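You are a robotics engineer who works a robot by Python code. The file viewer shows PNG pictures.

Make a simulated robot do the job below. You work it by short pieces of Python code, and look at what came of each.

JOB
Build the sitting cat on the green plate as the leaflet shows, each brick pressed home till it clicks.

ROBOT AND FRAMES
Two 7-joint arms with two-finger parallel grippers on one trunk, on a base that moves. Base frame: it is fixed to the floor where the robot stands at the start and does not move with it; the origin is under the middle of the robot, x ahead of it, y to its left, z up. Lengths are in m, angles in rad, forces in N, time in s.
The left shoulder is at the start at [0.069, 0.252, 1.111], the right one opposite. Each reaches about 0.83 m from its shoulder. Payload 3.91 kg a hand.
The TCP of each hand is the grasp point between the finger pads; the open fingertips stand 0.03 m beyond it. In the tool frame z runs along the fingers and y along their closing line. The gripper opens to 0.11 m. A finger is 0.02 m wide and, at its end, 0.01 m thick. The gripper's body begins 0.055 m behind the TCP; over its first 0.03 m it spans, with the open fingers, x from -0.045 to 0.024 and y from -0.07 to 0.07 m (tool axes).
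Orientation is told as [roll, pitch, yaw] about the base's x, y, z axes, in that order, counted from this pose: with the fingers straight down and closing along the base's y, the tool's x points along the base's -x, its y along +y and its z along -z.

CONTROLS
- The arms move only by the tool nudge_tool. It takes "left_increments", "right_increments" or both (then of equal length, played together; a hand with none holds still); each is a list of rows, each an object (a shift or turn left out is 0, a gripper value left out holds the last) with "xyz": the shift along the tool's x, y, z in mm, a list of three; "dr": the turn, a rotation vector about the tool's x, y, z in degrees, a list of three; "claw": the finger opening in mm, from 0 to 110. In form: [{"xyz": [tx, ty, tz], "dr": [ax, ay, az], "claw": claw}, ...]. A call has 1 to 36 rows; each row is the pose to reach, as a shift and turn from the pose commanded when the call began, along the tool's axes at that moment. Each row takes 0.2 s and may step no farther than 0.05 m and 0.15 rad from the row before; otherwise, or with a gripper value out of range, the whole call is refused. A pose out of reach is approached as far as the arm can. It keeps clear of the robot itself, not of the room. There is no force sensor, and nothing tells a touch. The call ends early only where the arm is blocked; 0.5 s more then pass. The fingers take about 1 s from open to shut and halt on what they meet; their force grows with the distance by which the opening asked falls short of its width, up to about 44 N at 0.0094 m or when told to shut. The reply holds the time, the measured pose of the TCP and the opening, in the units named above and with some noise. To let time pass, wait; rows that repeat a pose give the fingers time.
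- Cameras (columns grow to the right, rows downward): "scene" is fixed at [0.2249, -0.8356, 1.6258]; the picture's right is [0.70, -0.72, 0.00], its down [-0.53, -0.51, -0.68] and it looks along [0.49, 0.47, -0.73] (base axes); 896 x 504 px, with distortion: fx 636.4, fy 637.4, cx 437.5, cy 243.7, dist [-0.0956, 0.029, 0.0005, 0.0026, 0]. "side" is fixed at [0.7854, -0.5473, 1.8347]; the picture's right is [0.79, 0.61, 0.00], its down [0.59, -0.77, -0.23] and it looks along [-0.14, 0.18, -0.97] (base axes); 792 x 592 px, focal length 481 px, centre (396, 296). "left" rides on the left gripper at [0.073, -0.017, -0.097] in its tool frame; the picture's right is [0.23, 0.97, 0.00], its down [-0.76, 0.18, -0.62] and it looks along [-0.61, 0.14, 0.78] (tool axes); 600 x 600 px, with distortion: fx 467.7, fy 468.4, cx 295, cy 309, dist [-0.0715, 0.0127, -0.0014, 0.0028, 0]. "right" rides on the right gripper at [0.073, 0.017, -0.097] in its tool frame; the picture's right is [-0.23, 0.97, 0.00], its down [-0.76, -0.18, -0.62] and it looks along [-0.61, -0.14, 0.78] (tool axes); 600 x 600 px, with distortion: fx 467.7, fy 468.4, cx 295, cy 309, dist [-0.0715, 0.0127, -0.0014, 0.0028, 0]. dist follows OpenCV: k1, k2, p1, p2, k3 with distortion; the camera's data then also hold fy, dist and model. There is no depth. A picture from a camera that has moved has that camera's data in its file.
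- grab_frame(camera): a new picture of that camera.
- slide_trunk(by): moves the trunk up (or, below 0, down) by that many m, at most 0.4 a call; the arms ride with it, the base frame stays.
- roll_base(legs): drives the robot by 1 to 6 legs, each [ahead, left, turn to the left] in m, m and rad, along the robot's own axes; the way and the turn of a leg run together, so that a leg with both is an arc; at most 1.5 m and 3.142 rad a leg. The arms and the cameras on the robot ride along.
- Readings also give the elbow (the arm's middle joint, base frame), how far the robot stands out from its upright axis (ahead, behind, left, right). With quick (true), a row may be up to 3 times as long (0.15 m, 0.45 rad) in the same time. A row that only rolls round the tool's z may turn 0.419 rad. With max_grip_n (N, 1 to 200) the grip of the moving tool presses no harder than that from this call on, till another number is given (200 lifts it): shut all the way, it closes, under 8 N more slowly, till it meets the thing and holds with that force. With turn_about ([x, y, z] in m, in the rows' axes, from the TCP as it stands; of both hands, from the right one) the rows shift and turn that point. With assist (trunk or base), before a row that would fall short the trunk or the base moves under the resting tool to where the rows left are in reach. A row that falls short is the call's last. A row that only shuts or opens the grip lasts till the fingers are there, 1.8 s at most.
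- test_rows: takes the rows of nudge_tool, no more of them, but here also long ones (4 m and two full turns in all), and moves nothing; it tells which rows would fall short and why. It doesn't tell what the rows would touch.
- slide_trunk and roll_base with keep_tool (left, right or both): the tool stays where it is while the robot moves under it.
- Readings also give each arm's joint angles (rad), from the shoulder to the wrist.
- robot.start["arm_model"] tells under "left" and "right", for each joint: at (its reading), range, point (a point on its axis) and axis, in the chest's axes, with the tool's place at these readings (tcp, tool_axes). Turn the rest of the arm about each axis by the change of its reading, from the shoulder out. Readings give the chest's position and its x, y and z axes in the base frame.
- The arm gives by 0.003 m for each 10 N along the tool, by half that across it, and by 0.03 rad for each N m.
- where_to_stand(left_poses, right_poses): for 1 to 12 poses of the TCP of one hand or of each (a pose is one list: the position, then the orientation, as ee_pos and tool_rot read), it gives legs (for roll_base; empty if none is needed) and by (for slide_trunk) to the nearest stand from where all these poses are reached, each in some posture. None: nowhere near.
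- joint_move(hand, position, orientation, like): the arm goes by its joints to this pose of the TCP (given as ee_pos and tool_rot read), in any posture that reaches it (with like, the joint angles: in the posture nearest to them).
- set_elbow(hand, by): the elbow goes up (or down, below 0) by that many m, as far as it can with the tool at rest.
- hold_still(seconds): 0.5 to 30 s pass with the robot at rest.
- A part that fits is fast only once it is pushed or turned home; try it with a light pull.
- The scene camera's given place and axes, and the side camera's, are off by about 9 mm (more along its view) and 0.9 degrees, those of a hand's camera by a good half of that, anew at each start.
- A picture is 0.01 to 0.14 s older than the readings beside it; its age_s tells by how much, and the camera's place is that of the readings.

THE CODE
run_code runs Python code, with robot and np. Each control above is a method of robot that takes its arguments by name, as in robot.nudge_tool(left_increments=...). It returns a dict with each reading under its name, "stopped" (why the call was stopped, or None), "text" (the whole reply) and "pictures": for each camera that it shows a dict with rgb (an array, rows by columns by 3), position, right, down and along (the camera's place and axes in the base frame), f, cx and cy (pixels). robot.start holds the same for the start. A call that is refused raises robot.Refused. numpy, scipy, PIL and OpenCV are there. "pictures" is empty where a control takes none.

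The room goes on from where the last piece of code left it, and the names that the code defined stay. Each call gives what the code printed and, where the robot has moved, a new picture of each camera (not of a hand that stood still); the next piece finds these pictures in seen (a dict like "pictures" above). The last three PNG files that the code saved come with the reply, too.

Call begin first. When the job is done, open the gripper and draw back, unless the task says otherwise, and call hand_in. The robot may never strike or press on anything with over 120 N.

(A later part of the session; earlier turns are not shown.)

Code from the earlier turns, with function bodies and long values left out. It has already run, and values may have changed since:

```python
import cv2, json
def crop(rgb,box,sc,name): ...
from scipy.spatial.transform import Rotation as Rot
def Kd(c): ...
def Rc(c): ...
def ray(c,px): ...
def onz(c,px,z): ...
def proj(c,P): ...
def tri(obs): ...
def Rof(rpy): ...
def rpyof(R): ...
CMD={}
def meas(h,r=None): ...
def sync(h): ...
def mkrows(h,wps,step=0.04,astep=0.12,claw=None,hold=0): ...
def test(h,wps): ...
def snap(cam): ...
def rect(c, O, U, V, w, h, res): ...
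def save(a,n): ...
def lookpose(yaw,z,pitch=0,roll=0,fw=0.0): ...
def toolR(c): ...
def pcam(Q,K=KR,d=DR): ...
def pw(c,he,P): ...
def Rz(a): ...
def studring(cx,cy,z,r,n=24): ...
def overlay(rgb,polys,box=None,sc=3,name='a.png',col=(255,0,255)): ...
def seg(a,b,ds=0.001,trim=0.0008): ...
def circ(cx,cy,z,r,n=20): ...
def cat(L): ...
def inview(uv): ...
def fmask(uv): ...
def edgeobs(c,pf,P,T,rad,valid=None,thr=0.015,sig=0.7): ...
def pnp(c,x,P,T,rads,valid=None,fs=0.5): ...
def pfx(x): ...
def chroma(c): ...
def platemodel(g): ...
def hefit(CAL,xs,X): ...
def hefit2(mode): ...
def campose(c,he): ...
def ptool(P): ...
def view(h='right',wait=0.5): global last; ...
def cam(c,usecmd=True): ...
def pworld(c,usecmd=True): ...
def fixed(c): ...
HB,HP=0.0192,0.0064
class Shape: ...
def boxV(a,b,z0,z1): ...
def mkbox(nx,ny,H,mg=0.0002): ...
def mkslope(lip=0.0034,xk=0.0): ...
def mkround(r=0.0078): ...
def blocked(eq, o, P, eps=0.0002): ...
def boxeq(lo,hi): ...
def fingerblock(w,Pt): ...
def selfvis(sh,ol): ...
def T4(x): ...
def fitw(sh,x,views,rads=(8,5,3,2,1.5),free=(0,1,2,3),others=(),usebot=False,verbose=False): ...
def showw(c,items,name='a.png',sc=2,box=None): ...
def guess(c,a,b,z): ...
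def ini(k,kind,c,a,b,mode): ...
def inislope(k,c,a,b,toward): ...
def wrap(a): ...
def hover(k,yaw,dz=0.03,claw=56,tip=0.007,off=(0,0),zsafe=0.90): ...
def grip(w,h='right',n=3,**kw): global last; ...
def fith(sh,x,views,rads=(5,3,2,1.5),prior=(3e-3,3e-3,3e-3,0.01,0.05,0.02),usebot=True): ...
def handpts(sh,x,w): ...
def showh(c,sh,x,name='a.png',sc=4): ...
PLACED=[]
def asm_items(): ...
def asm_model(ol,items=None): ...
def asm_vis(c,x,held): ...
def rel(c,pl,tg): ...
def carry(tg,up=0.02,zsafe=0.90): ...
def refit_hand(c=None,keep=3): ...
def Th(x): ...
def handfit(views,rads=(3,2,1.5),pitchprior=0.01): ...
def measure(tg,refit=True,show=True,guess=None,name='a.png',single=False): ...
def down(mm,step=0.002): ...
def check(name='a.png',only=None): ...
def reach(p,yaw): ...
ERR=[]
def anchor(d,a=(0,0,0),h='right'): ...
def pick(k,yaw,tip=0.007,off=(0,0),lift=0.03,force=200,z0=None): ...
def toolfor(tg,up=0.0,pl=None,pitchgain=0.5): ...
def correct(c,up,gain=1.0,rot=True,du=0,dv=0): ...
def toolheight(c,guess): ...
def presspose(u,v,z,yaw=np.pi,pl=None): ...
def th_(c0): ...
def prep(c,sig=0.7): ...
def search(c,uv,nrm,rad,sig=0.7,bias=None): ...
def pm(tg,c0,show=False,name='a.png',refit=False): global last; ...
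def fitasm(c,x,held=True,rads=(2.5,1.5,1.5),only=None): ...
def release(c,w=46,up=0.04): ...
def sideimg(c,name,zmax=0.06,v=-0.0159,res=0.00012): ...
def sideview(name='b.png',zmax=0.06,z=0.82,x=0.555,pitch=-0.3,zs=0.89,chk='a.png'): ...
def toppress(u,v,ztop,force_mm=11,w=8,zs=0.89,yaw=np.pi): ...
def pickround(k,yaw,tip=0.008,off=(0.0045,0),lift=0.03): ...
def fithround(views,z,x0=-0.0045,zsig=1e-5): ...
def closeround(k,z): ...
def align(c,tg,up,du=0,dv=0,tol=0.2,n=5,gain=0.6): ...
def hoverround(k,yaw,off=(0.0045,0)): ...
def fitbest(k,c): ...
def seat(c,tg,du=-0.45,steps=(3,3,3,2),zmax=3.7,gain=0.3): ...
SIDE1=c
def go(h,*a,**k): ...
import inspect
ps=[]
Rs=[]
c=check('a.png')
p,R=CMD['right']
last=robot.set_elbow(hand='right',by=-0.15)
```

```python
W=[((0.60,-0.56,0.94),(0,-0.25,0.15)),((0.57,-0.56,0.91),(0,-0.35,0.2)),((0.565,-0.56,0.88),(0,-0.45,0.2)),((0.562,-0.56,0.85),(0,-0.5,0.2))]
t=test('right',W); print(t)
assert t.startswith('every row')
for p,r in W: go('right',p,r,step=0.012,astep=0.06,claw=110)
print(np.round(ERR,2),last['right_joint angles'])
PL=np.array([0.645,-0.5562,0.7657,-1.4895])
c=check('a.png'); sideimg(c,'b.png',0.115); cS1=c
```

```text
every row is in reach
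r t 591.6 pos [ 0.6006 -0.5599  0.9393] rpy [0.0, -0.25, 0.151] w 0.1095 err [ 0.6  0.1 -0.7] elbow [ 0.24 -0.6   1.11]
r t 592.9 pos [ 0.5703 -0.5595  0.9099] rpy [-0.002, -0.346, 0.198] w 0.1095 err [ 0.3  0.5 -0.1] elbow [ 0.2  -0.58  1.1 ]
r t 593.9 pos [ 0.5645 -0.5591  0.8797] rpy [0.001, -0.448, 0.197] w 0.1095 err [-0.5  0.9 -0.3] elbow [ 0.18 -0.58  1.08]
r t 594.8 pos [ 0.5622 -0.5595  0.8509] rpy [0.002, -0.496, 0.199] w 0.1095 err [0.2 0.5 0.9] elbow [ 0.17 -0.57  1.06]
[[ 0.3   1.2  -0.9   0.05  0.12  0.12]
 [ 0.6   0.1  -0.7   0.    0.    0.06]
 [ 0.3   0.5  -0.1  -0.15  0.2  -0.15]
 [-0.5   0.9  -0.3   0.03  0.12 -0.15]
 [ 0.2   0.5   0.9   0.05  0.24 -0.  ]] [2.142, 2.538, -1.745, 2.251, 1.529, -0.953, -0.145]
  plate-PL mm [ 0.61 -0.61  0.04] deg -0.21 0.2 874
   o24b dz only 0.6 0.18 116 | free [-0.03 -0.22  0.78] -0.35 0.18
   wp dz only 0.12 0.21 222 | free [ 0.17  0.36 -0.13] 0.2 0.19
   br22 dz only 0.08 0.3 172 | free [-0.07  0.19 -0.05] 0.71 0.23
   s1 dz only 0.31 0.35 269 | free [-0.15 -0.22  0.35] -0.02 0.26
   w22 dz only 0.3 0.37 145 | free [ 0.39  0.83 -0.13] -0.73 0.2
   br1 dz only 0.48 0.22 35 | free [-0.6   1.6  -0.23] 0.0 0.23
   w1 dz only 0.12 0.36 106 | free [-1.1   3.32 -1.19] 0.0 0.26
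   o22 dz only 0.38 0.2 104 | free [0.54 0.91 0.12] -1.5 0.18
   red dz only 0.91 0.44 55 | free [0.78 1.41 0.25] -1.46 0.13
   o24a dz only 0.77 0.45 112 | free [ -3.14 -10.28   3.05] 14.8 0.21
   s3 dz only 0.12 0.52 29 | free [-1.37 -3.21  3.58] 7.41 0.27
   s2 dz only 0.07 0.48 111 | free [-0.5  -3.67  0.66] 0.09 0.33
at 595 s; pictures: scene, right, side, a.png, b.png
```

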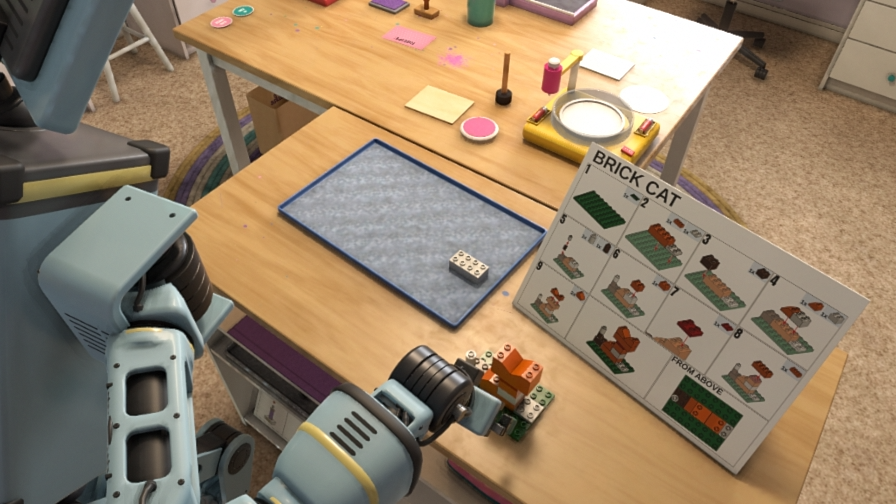

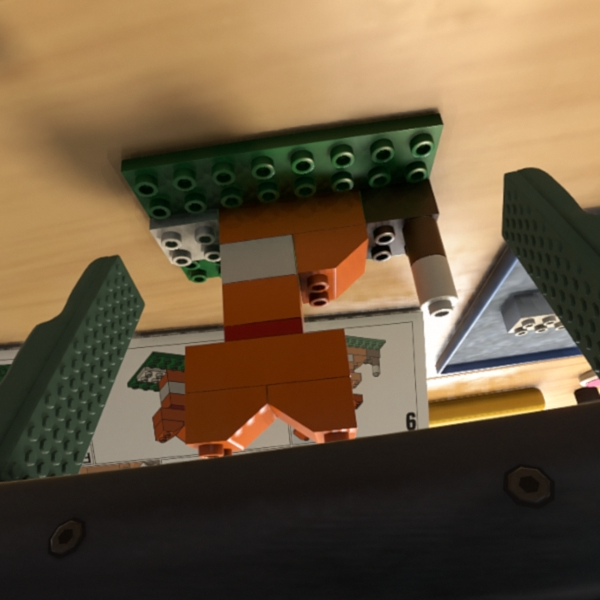

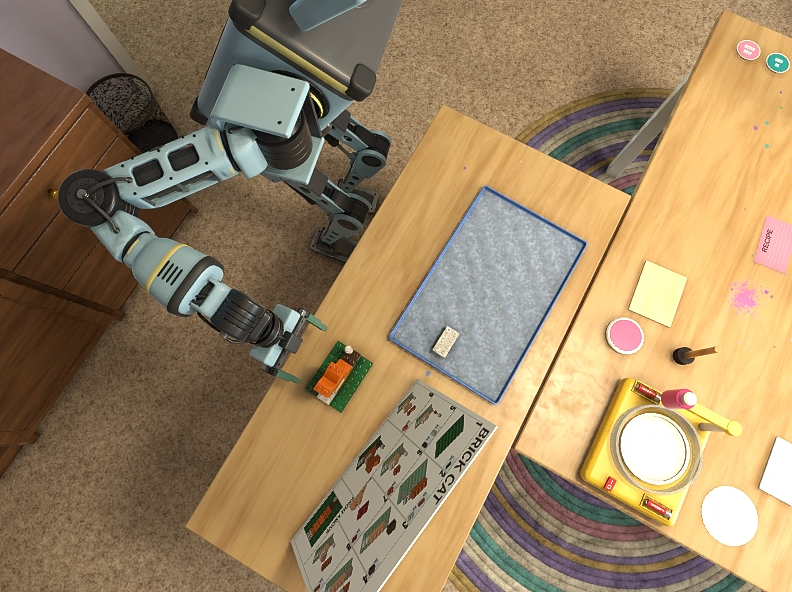

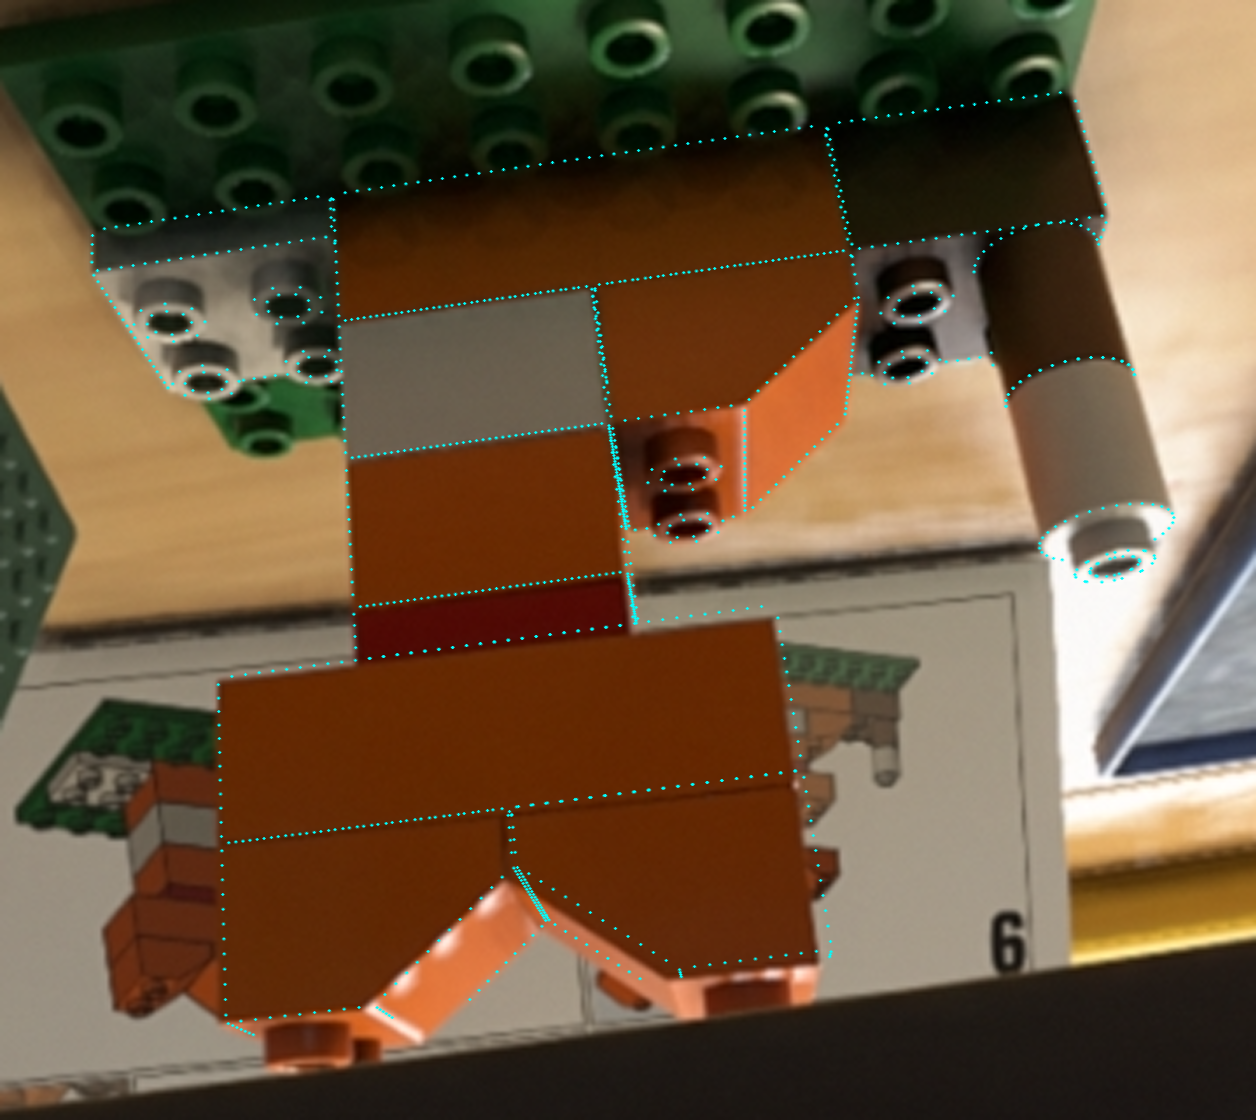

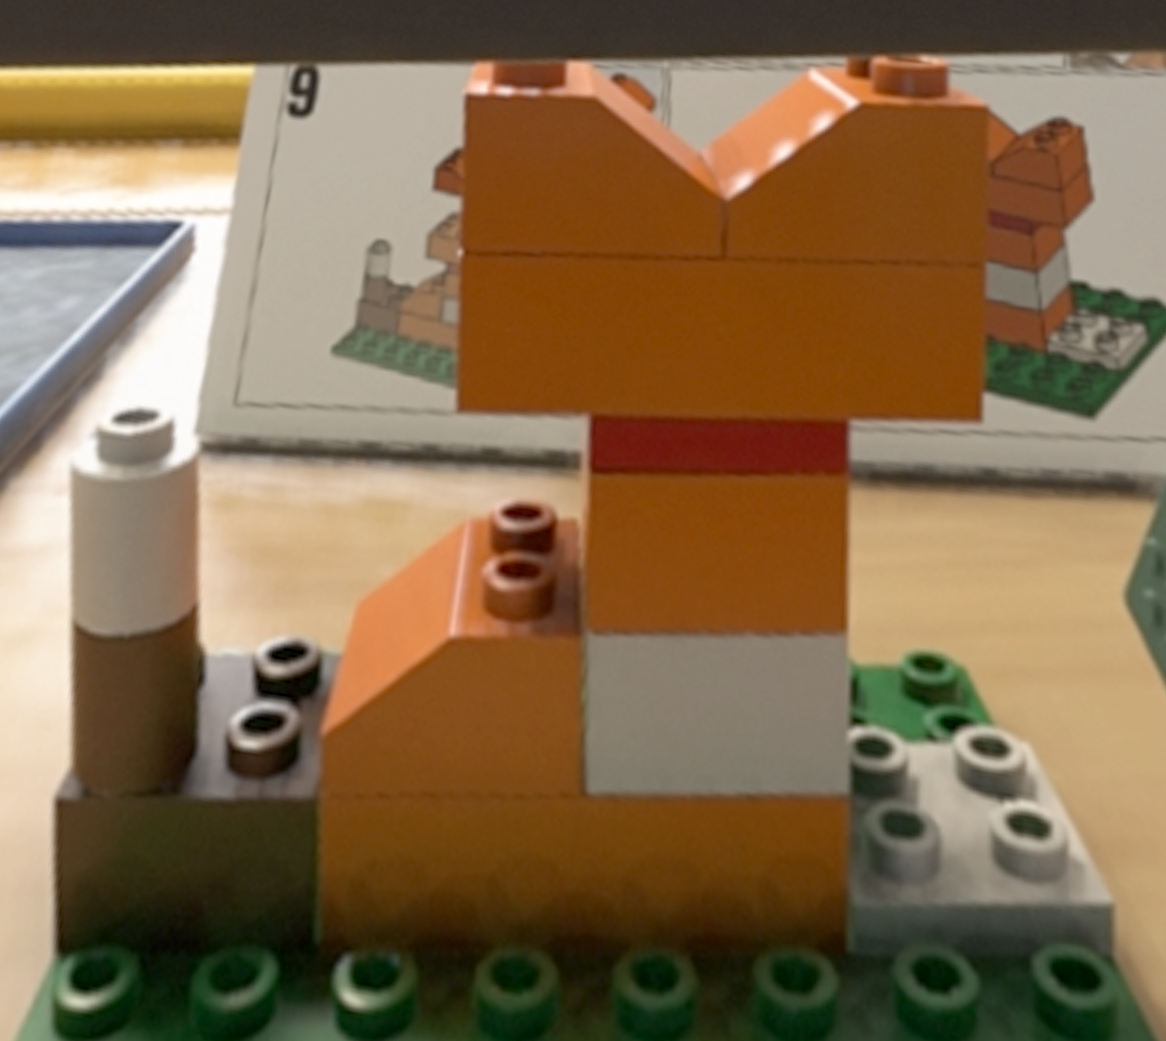

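```python
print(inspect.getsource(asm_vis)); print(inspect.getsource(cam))
def relfit(c,groups,base=(0,1,2,3)):
    pl=c['pl']; P,T,K,N=asm_vis(c,pl,False); R,t=T4(pl); o,Rc_=cam(c)
    x0=np.r_[Rc_.T@(t-o),Rot.from_matrix(Rc_.T@R).as_rotvec()]
    m=np.isin(N,base); xb,e,n=pnp(c,x0,P[m],T[m],(3,2,1.5)); Rb=Rot.from_rotvec(xb[3:]).as_matrix()
    print('base',round(e,2),n,'tilt vs nominal',np.degrees(Rot.from_matrix((Rc_.T@R).T@Rb).as_rotvec()).round(2))
    for g in groups:
        m=np.isin(N,g); x,e,n=pnp(c,xb,P[m],T[m],(6,4,3,2,1.5)); Rg=Rot.from_rotvec(x[3:]).as_matrix()
        ctr=P[m].mean(0); d=Rb.T@(Rg@ctr+x[:3]-xb[:3])-ctr
        print([PLACED[i-1][0] for i in g],'shift',(d*1000).round(2),'rot',np.degrees(Rot.from_matrix(Rb.T@Rg).as_rotvec()).round(2),round(e,2),n)
    return xb
relfit(cS1,[(10,11,12),(5,8,9),(4,),(6,7)])
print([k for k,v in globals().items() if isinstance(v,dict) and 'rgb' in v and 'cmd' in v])
```

```text
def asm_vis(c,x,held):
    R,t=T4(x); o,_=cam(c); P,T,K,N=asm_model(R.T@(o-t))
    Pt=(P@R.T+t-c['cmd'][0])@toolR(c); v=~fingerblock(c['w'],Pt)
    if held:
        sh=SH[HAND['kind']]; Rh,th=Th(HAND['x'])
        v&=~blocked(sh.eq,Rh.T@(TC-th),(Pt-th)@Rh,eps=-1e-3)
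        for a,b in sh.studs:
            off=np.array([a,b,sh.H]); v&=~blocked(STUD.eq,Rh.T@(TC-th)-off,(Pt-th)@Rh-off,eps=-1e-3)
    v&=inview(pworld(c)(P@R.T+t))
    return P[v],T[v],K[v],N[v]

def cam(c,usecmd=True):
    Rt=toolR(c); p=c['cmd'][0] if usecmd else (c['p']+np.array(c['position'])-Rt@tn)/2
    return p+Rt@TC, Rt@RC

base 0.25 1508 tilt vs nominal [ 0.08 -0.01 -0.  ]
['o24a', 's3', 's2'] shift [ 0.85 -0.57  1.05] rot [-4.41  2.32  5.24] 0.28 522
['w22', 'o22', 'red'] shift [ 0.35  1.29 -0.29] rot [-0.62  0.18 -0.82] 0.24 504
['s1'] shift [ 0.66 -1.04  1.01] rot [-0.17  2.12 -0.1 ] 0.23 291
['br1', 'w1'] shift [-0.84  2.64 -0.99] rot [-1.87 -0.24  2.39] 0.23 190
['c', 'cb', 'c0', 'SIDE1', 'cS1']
at 595 s; pictures: none, as the robot has not moved
```

```python
for k in ('cb','c0','SIDE1'):
    v=globals()[k]; print(k,v['cmd'][0],rpyof(v['cmd'][1]),v.get('pl'))
sideimg(SIDE1,'a.png',0.115)
sideimg(cS1,'b.png',0.115)
```

```text
cb [ 0.9253 -0.1879  0.824 ] [0.   0.   0.09] None
c0 [ 0.9275 -0.2966  0.801 ] [0.   0.   0.09] None
SIDE1 [ 0.535 -0.56   0.845] [ 0.  -0.5  0.2] [ 0.6204 -0.5591  0.7664 -1.49  ]
at 595 s; pictures: a.png, b.png
```

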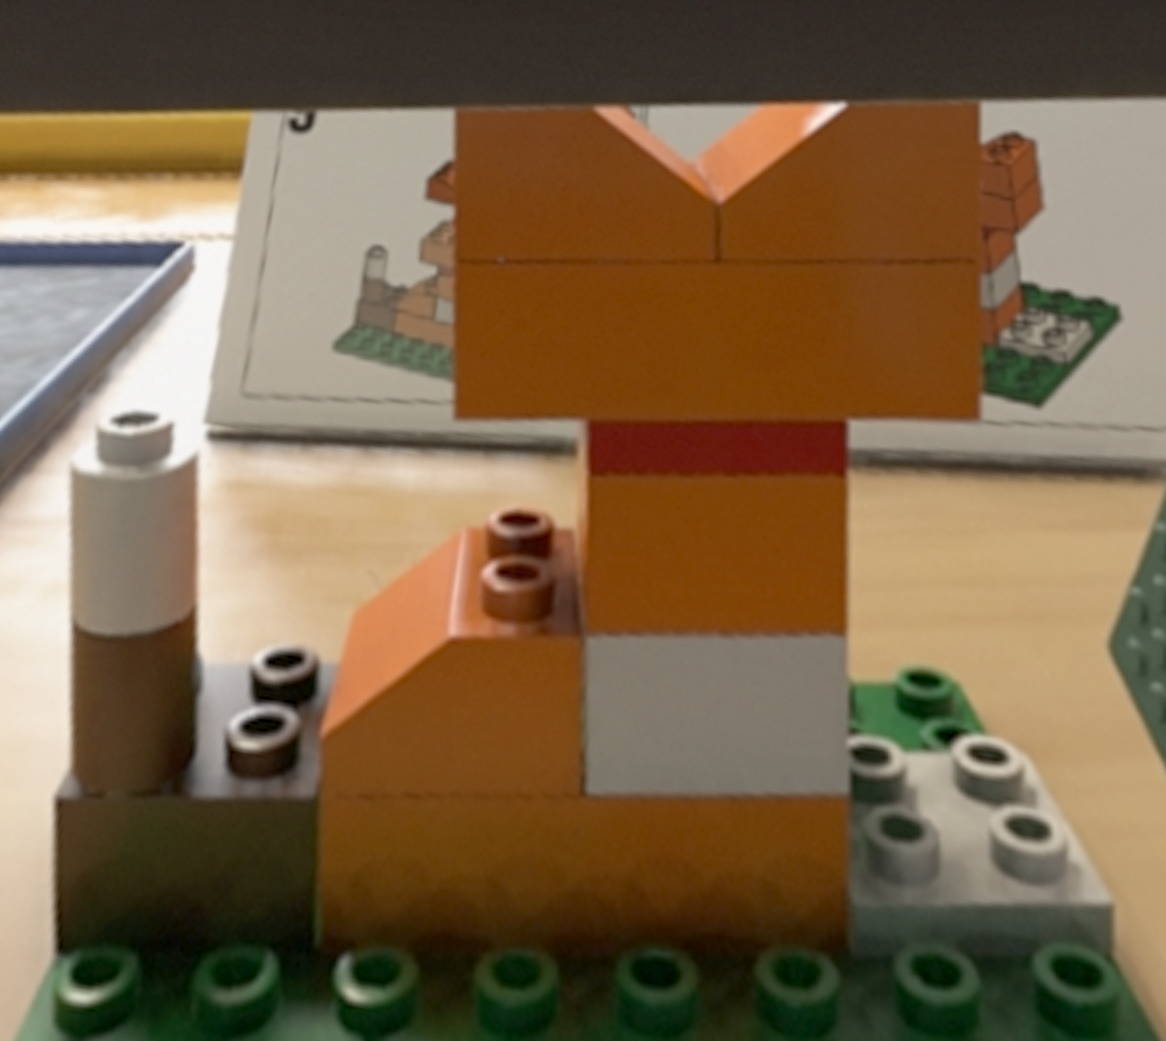

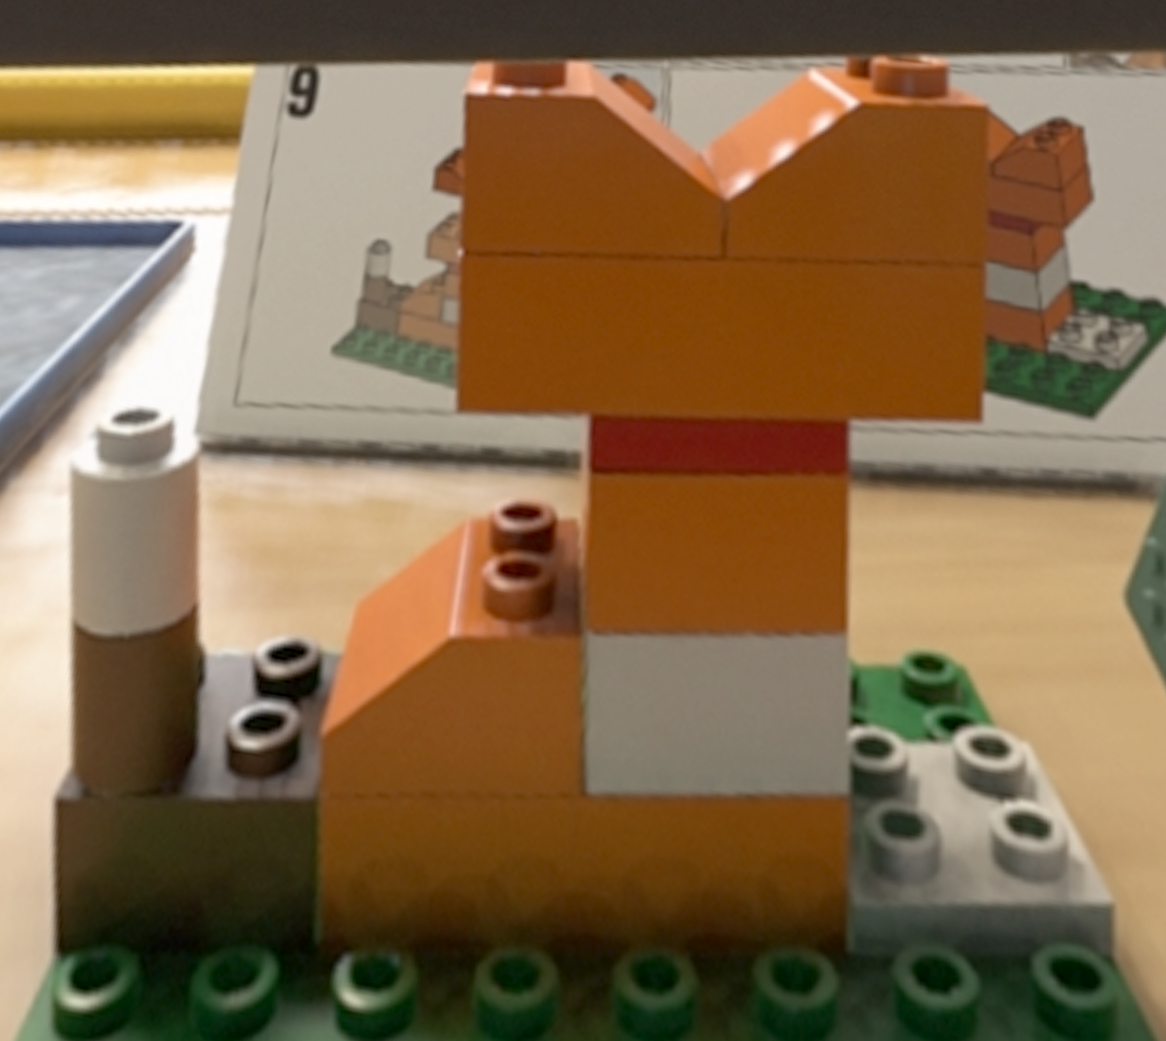

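```python
PL=np.array([0.6453,-0.5566,0.7657,-1.4915])
pP,RP=presspose(0.016,0,5*HB+HP+0.0045+0.006,np.pi/2); print(pP,rpyof(RP))
W2=[((0.565,-0.56,0.88),(0,-0.45,0.2)),((0.57,-0.56,0.91),(0,-0.35,0.2)),((0.60,-0.56,0.94),(0,-0.25,0.15)),((pP[0],pP[1],0.94),RP)]
t=test('right',W2+[(pP,RP),(pP-[0,0,0.02],RP)]); print(t)
assert t.startswith('every row')
for p,r in W2: go('right',p,r,step=0.012,astep=0.06,lim=5)
grip(38)
go('right',pP,RP,step=0.008,lim=4,hold=1)
print(np.round(ERR,2),np.mean(ERR,0).round(2))
c=view(); tip=toolheight(c,PL); cP=c
```

```text
[ 0.6466 -0.5725  0.9086] [0.     0.     0.0793]
every row is in reach
r t 596.3 pos [ 0.5653 -0.5587  0.8795] rpy [-0.001, -0.446, 0.197] w 0.1095 err [ 0.3  1.3 -0.5] elbow [ 0.18 -0.58  1.08]
r t 597.2 pos [ 0.5698 -0.5576  0.9097] rpy [0.002, -0.348, 0.197] w 0.1095 err [-0.2  2.4 -0.3] elbow [ 0.2  -0.59  1.1 ]
r t 598.5 pos [ 0.6001 -0.5594  0.9409] rpy [-0.002, -0.244, 0.148] w 0.1095 err [0.1 0.6 0.9] elbow [ 0.25 -0.6   1.11]
r t 600.0 pos [ 0.6479 -0.5717  0.9394] rpy [-0.002, 0.002, 0.077] w 0.1095 err [ 1.3  0.8 -0.6] elbow [ 0.34 -0.61  1.12]
grip 0.0386 None
r t 602.5 pos [ 0.6472 -0.5723  0.9092] rpy [0.0, 0.003, 0.079] w 0.0386 err [0.6 0.2 0.6] elbow [ 0.34 -0.61  1.12]
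[[ 0.3   1.2  -0.9   0.05  0.12  0.12]
 [ 0.6   0.1  -0.7   0.    0.    0.06]
 [ 0.3   0.5  -0.1  -0.15  0.2  -0.15]
 [-0.5   0.9  -0.3   0.03  0.12 -0.15]
 [ 0.2   0.5   0.9   0.05  0.24 -0.  ]
 [ 0.3   1.3  -0.5  -0.1   0.21 -0.2 ]
 [-0.2   2.4  -0.3   0.08  0.13 -0.13]
 [ 0.1   0.6   0.9  -0.16  0.32 -0.14]
 [ 1.33  0.85 -0.6  -0.12  0.11 -0.13]
 [ 0.63  0.25  0.6  -0.01  0.17 -0.02]] [ 0.31  0.86 -0.1  -0.03  0.16 -0.07]
  tip in plate frame mm [ 16.77   0.09 111.77] plate-PL [-0.28  0.76  1.13] 0.3 2418
at 603 s; pictures: scene, right, side
```

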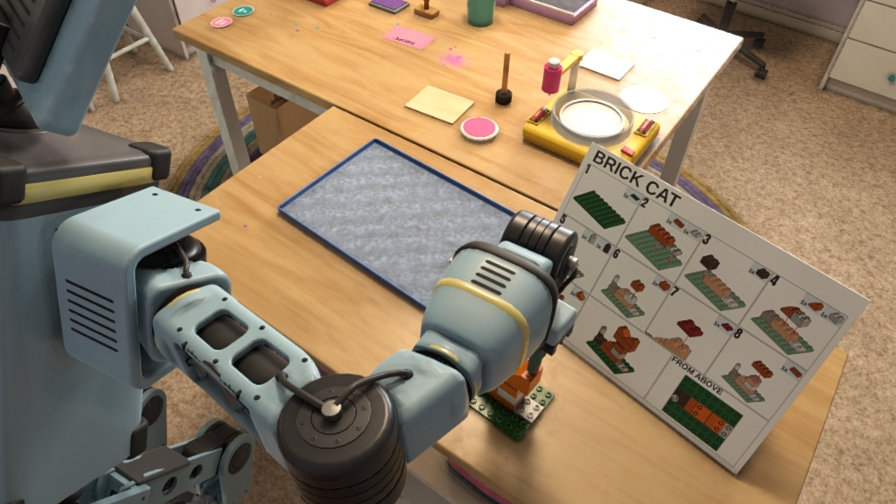

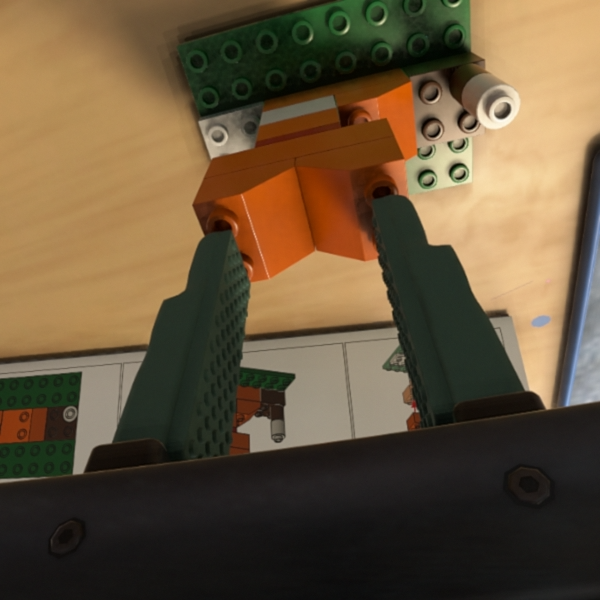

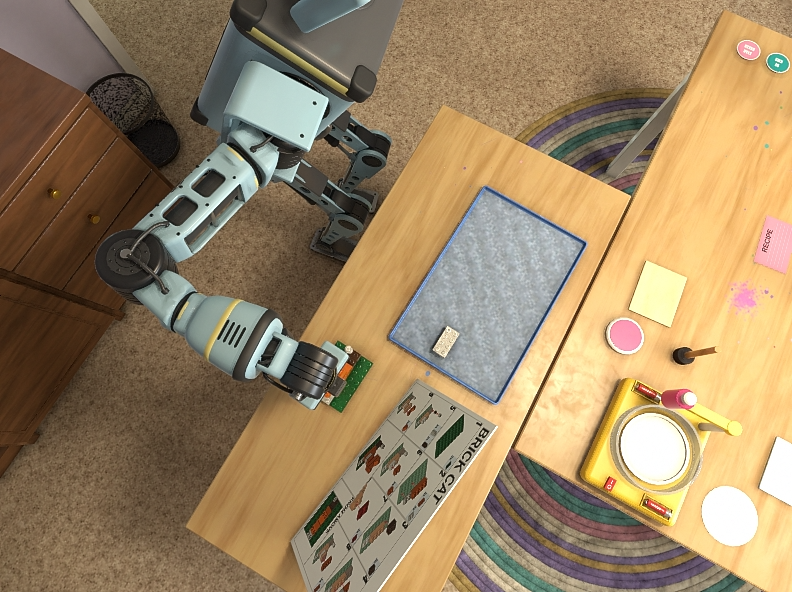

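```python
Rp,_=T4(PL)
go('right',CMD['right'][0]+Rp@np.array([-0.0007,0,-0.0045]),step=0.002,lim=4,hold=1); c=th_(cP); c_t=c
save(crop(c['rgb'],150,40,530,300,3) if False else cv2.resize(c['rgb'][30:300,160:530],None,fx=3.2,fy=3.2,interpolation=cv2.INTER_CUBIC),'a.png')
for d in (4,4):
    down(d); c=th_(c)
save(cv2.resize(c['rgb'][30:300,160:530],None,fx=3.2,fy=3.2,interpolation=cv2.INTER_CUBIC),'b.png')
```

```text
r t 603.9 pos [ 0.6457 -0.5697  0.9051] rpy [0.002, 0.001, 0.079] w 0.0386 err [-0.8  2.2  1. ] elbow [ 0.34 -0.61  1.12]
  tip in plate frame mm [ 15.51   0.16 107.51] plate-PL [-0.35  0.24  0.89] 0.34 2392
r t 605.3 pos [ 0.6459 -0.57    0.9034] rpy [0.004, 0.001, 0.079] w 0.0383 err [-0.6  1.9  3.3] elbow [ 0.34 -0.61  1.12]
  tip in plate frame mm [ 14.41  -0.11 106.76] plate-PL [ 0.09 -0.78 -2.36] 0.3 2619
r t 606.7 pos [ 0.6458 -0.5701  0.9033] rpy [0.006, 0.0, 0.078] w 0.0383 err [-0.7  1.8  7.2] elbow [ 0.34 -0.61  1.12]
  tip in plate frame mm [ 14.41  -0.14 106.71] plate-PL [ 0.17 -0.78 -6.31] 0.3 2650
at 607 s; pictures: scene, right, side, a.png, b.png
```

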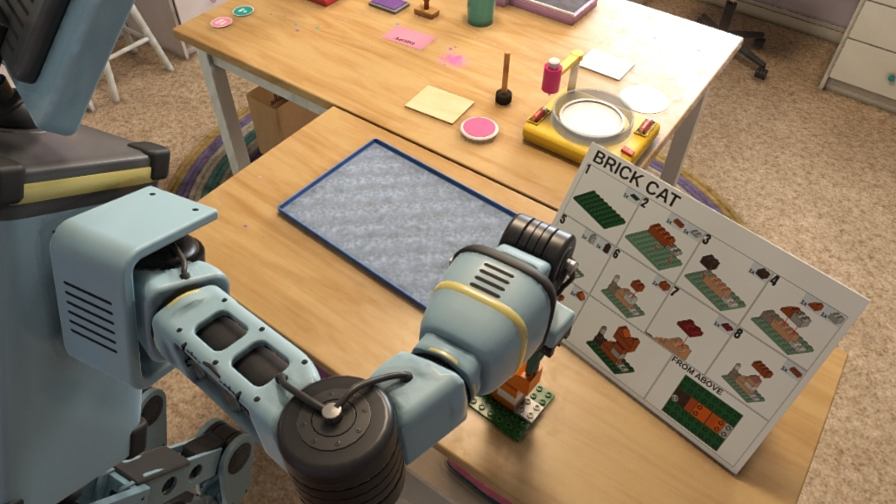

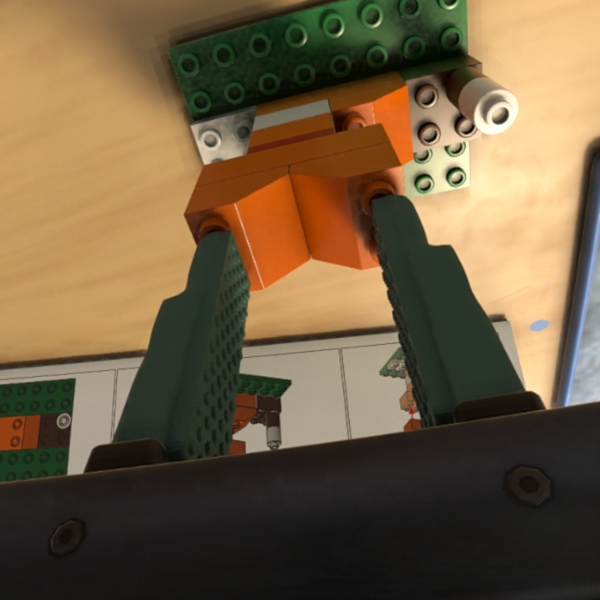

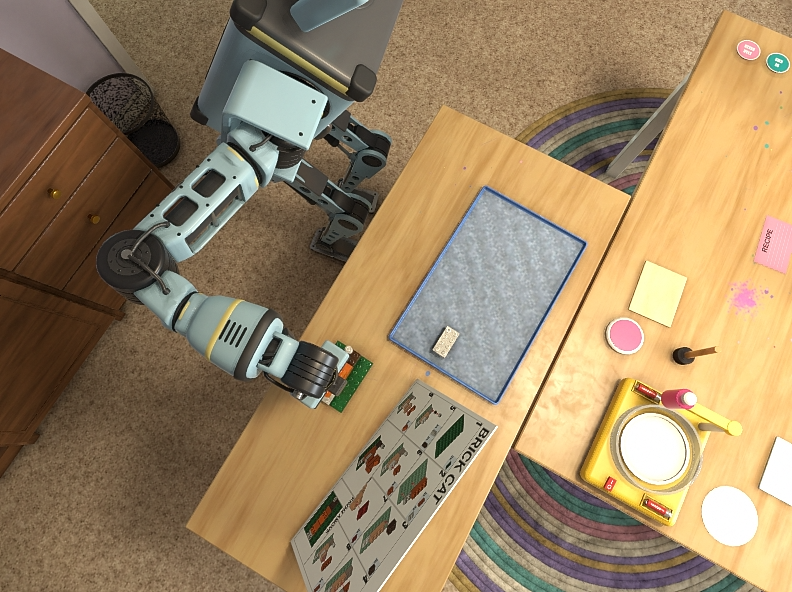

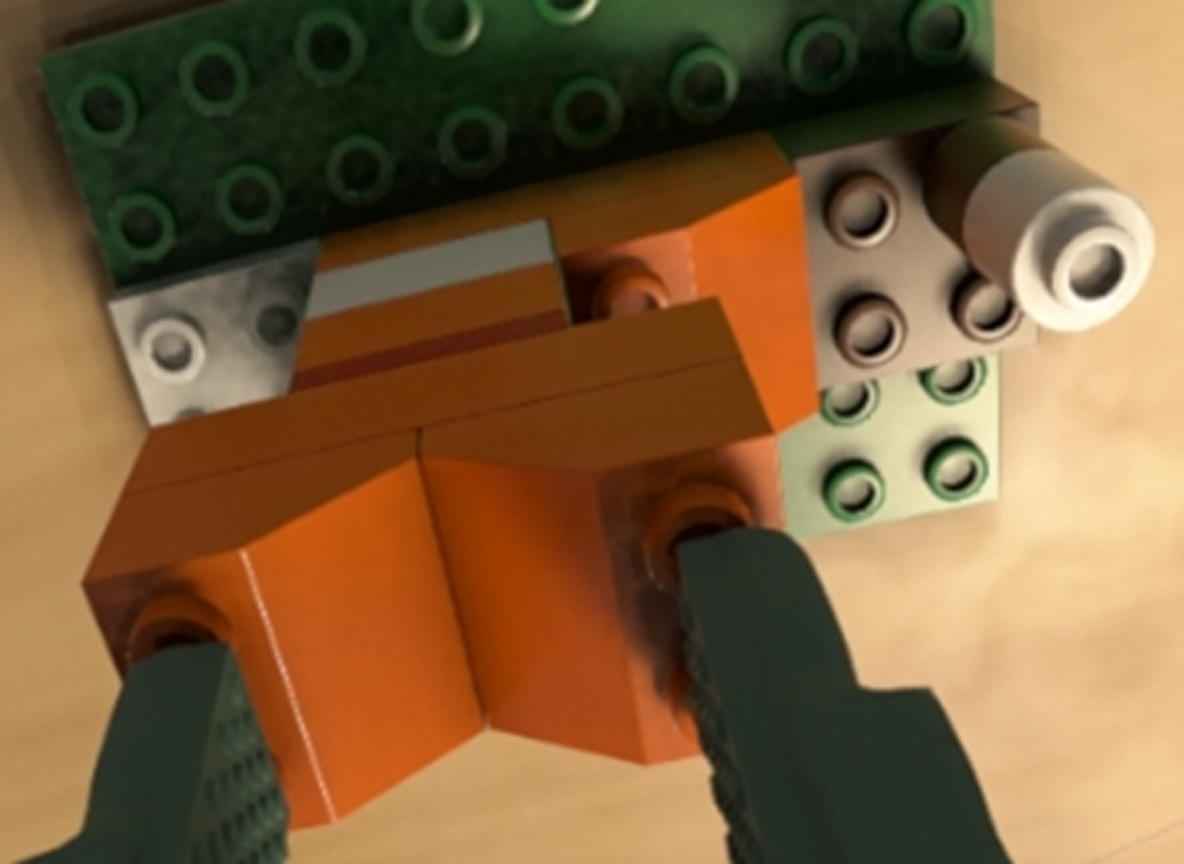

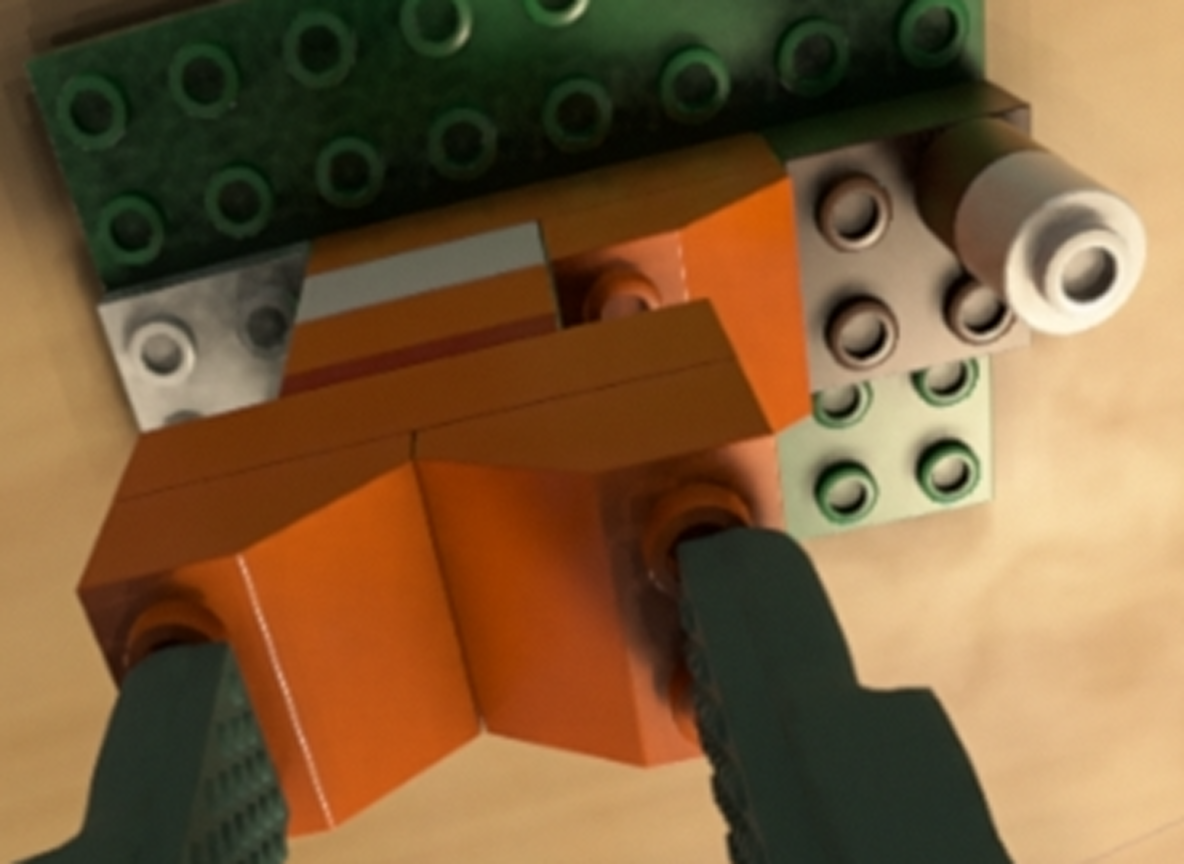

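```python
for d in (2.5,2.5):
    down(d); c=th_(c)
save(cv2.resize(c['rgb'][30:300,160:530],None,fx=3.2,fy=3.2,interpolation=cv2.INTER_CUBIC),'a.png')
go('right',CMD['right'][0]+[0,0,0.016],step=0.002,lim=5,hold=1); c=view(); toolheight(c,PL)
save(cv2.resize(c['rgb'][30:300,160:530],None,fx=3.2,fy=3.2,interpolation=cv2.INTER_CUBIC),'b.png')
p=CMD['right'][0]; go('right',(p[0],p[1],0.94),step=0.008,lim=5)
```

```text
r t 607.9 pos [ 0.6458 -0.57    0.9032] rpy [0.002, 0.0, 0.078] w 0.0383 err [-0.7  1.9  9.6] elbow [ 0.34 -0.61  1.12]
  tip in plate frame mm [ 14.51  -0.02 106.57] plate-PL [ 0.07 -0.66 -8.67] 0.29 2609
r t 609.1 pos [ 0.6458 -0.57    0.9032] rpy [0.002, 0.0, 0.076] w 0.0383 err [-0.7  1.9 12.1] elbow [ 0.34 -0.61  1.12]
  tip in plate frame mm [ 14.45   0.02 106.6 ] plate-PL [  0.03  -0.76 -11.2 ] 0.3 2606
r t 611.7 pos [ 0.6465 -0.5695  0.9067] rpy [0.0, 0.002, 0.08] w 0.0383 err [-0.   2.4 -0.4] elbow [ 0.34 -0.61  1.12]
  tip in plate frame mm [ 14.34   0.05 110.6 ] plate-PL [-0.13 -0.96  0.8 ] 0.3 2583
r t 613.7 pos [ 0.6478 -0.5713  0.9397] rpy [0.0, 0.002, 0.078] w 0.0383 err [ 1.3  0.6 -0.3] elbow [ 0.34 -0.61  1.12]
at 614 s; pictures: scene, right, side, a.png, b.png
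```

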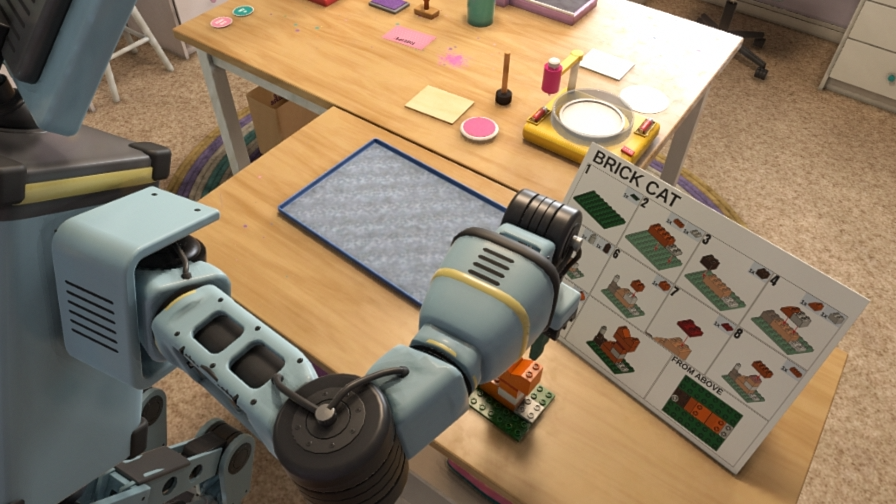

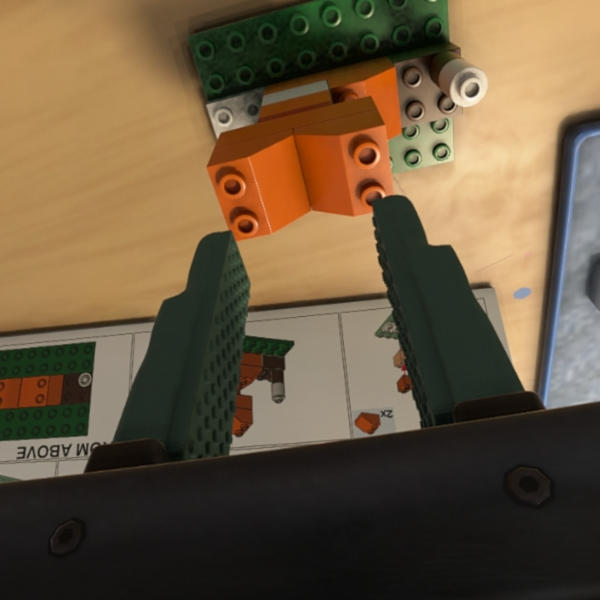

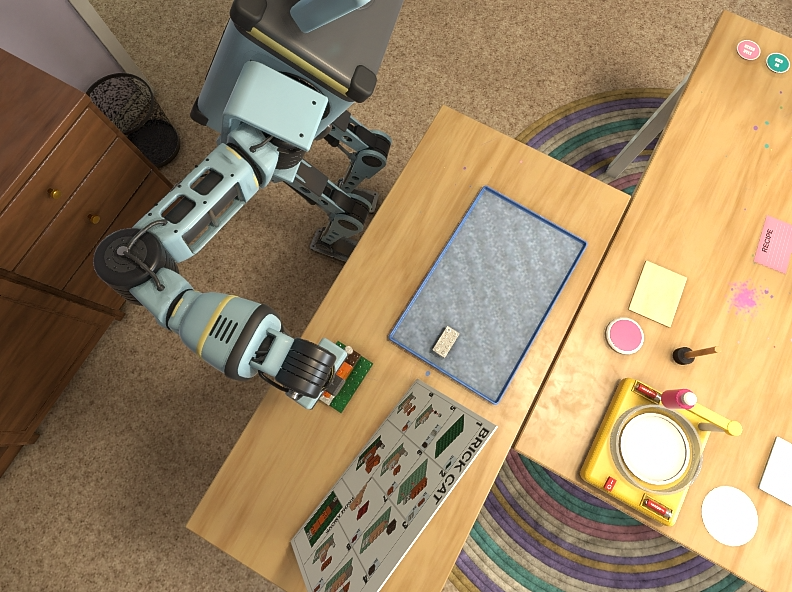

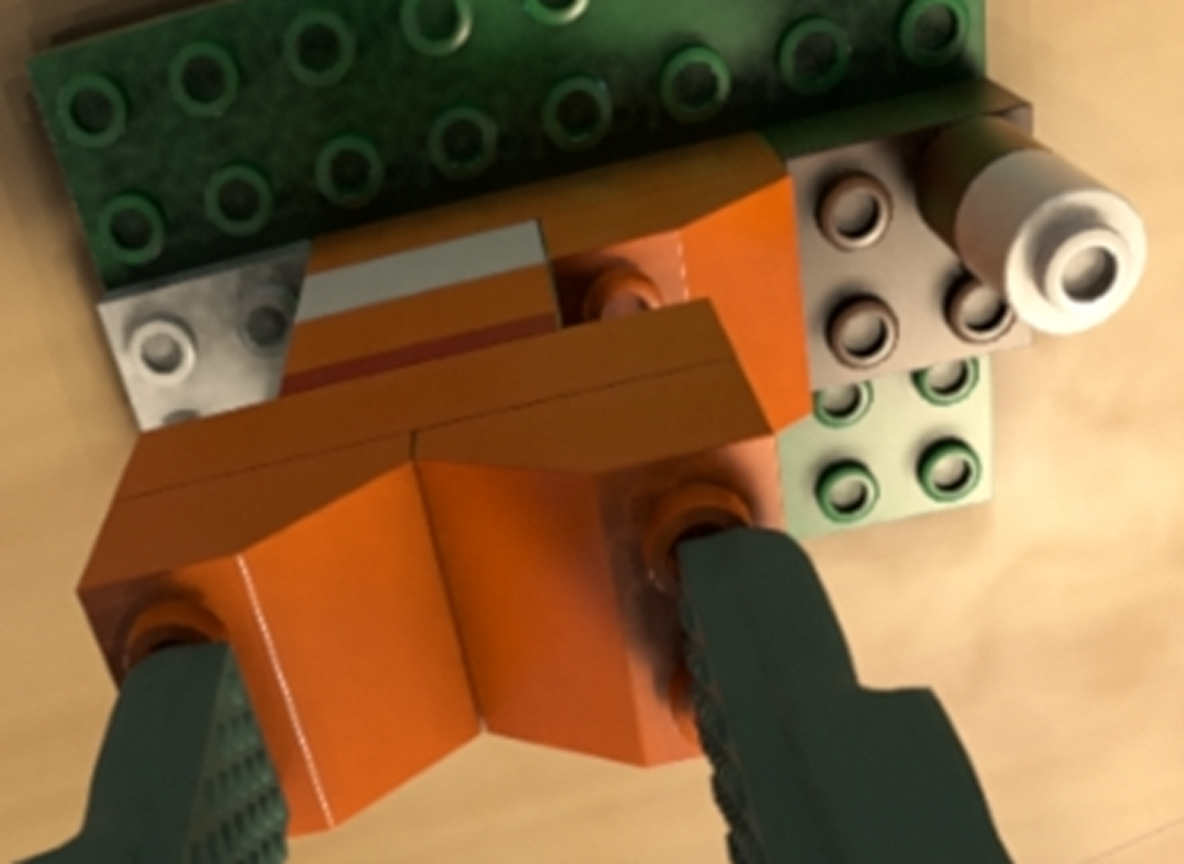

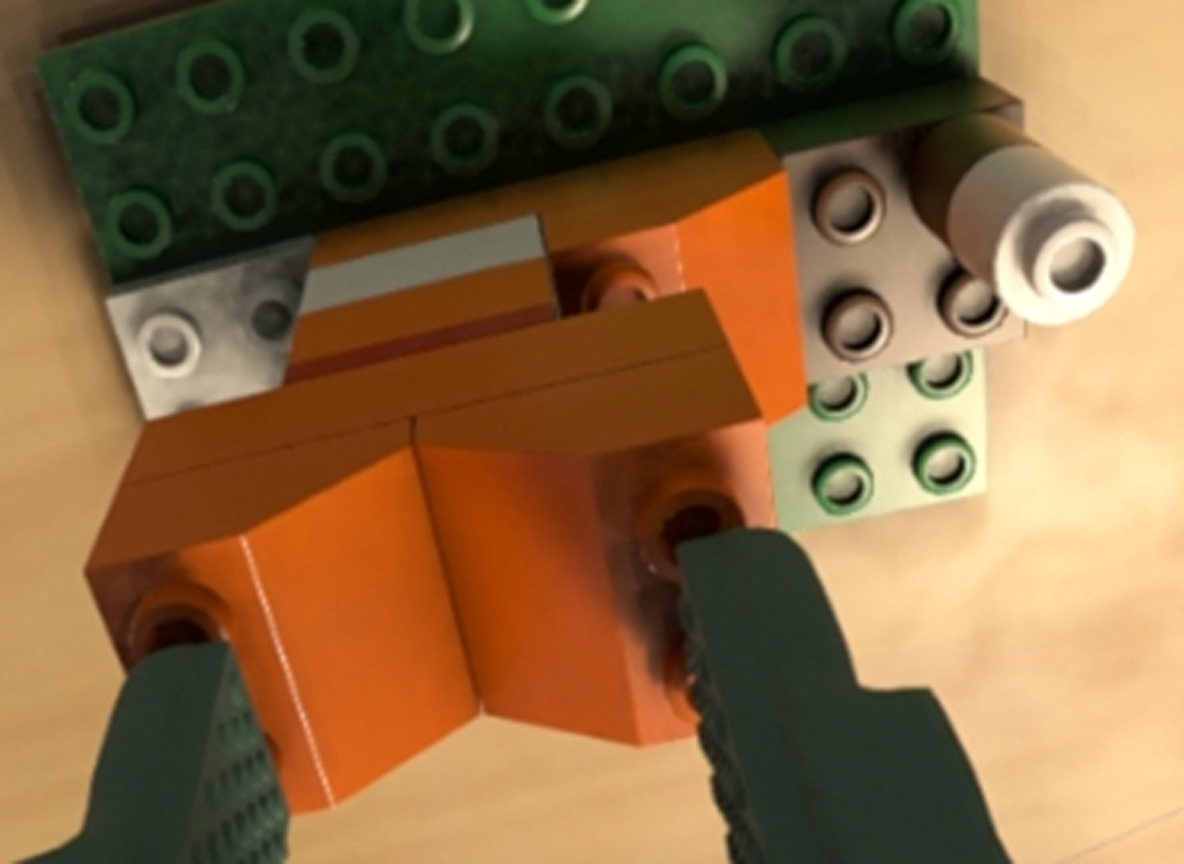

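```python
t=test('right',W); print(t)
assert t.startswith('every row')
for p,r in W: go('right',p,r,step=0.012,astep=0.06,claw=110,lim=5)
c=check('a.png'); sideimg(c,'b.png',0.115); cS2=c
```

```text
every row is in reach
r t 615.1 pos [ 0.5996 -0.5592  0.9391] rpy [-0.003, -0.245, 0.15] w 0.1102 err [-0.4  0.8 -0.9] elbow [ 0.25 -0.6   1.12]
r t 616.3 pos [ 0.5697 -0.5597  0.909 ] rpy [-0.003, -0.344, 0.198] w 0.1102 err [-0.3  0.3 -1. ] elbow [ 0.2  -0.59  1.1 ]
r t 617.3 pos [ 0.5652 -0.5593  0.8785] rpy [0.001, -0.446, 0.198] w 0.1102 err [ 0.2  0.7 -1.5] elbow [ 0.18 -0.58  1.08]
r t 618.3 pos [ 0.5614 -0.5596  0.8488] rpy [0.0, -0.499, 0.197] w 0.1102 err [-0.6  0.4 -1.2] elbow [ 0.17 -0.57  1.06]
  plate-PL mm [ 0.76 -0.41  0.82] deg -0.15 0.21 868
   o24b dz only 0.6 0.21 116 | free [ 0.07 -0.69  1.11] -0.56 0.18
   wp dz only 0.1 0.23 222 | free [ 0.09  0.23 -0.06] 0.32 0.21
   br22 dz only 0.17 0.28 170 | free [-0.14  0.24  0.  ] 0.79 0.23
   s1 dz only 0.35 0.29 258 | free [-0.08 -0.57  0.56] 0.17 0.24
   w22 dz only 0.29 0.44 143 | free [ 0.27  0.68 -0.09] 0.07 0.19
   br1 dz only 0.55 0.18 34 | free [-0.63  1.79 -0.63] 0.0 0.16
   w1 dz only 0.19 0.39 108 | free [-1.38  4.51 -1.53] 0.0 0.22
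   o22 dz only 0.35 0.26 97 | free [0.66 0.87 0.02] -1.65 0.19
   red dz only 0.71 0.21 54 | free [0.6  1.41 0.12] -0.49 0.15
   o24a dz only 0.25 0.3 116 | free [ 0.78  1.04 -0.06] -1.37 0.14
   s3 dz only 1.43 0.27 59 | free [ 0.85 -3.4   1.18] 0.22 0.17
   s2 dz only 0.36 0.35 95 | free [-0.51 -2.86  0.8 ] -0.07 0.21
at 619 s; pictures: scene, right, side, a.png, b.png
```

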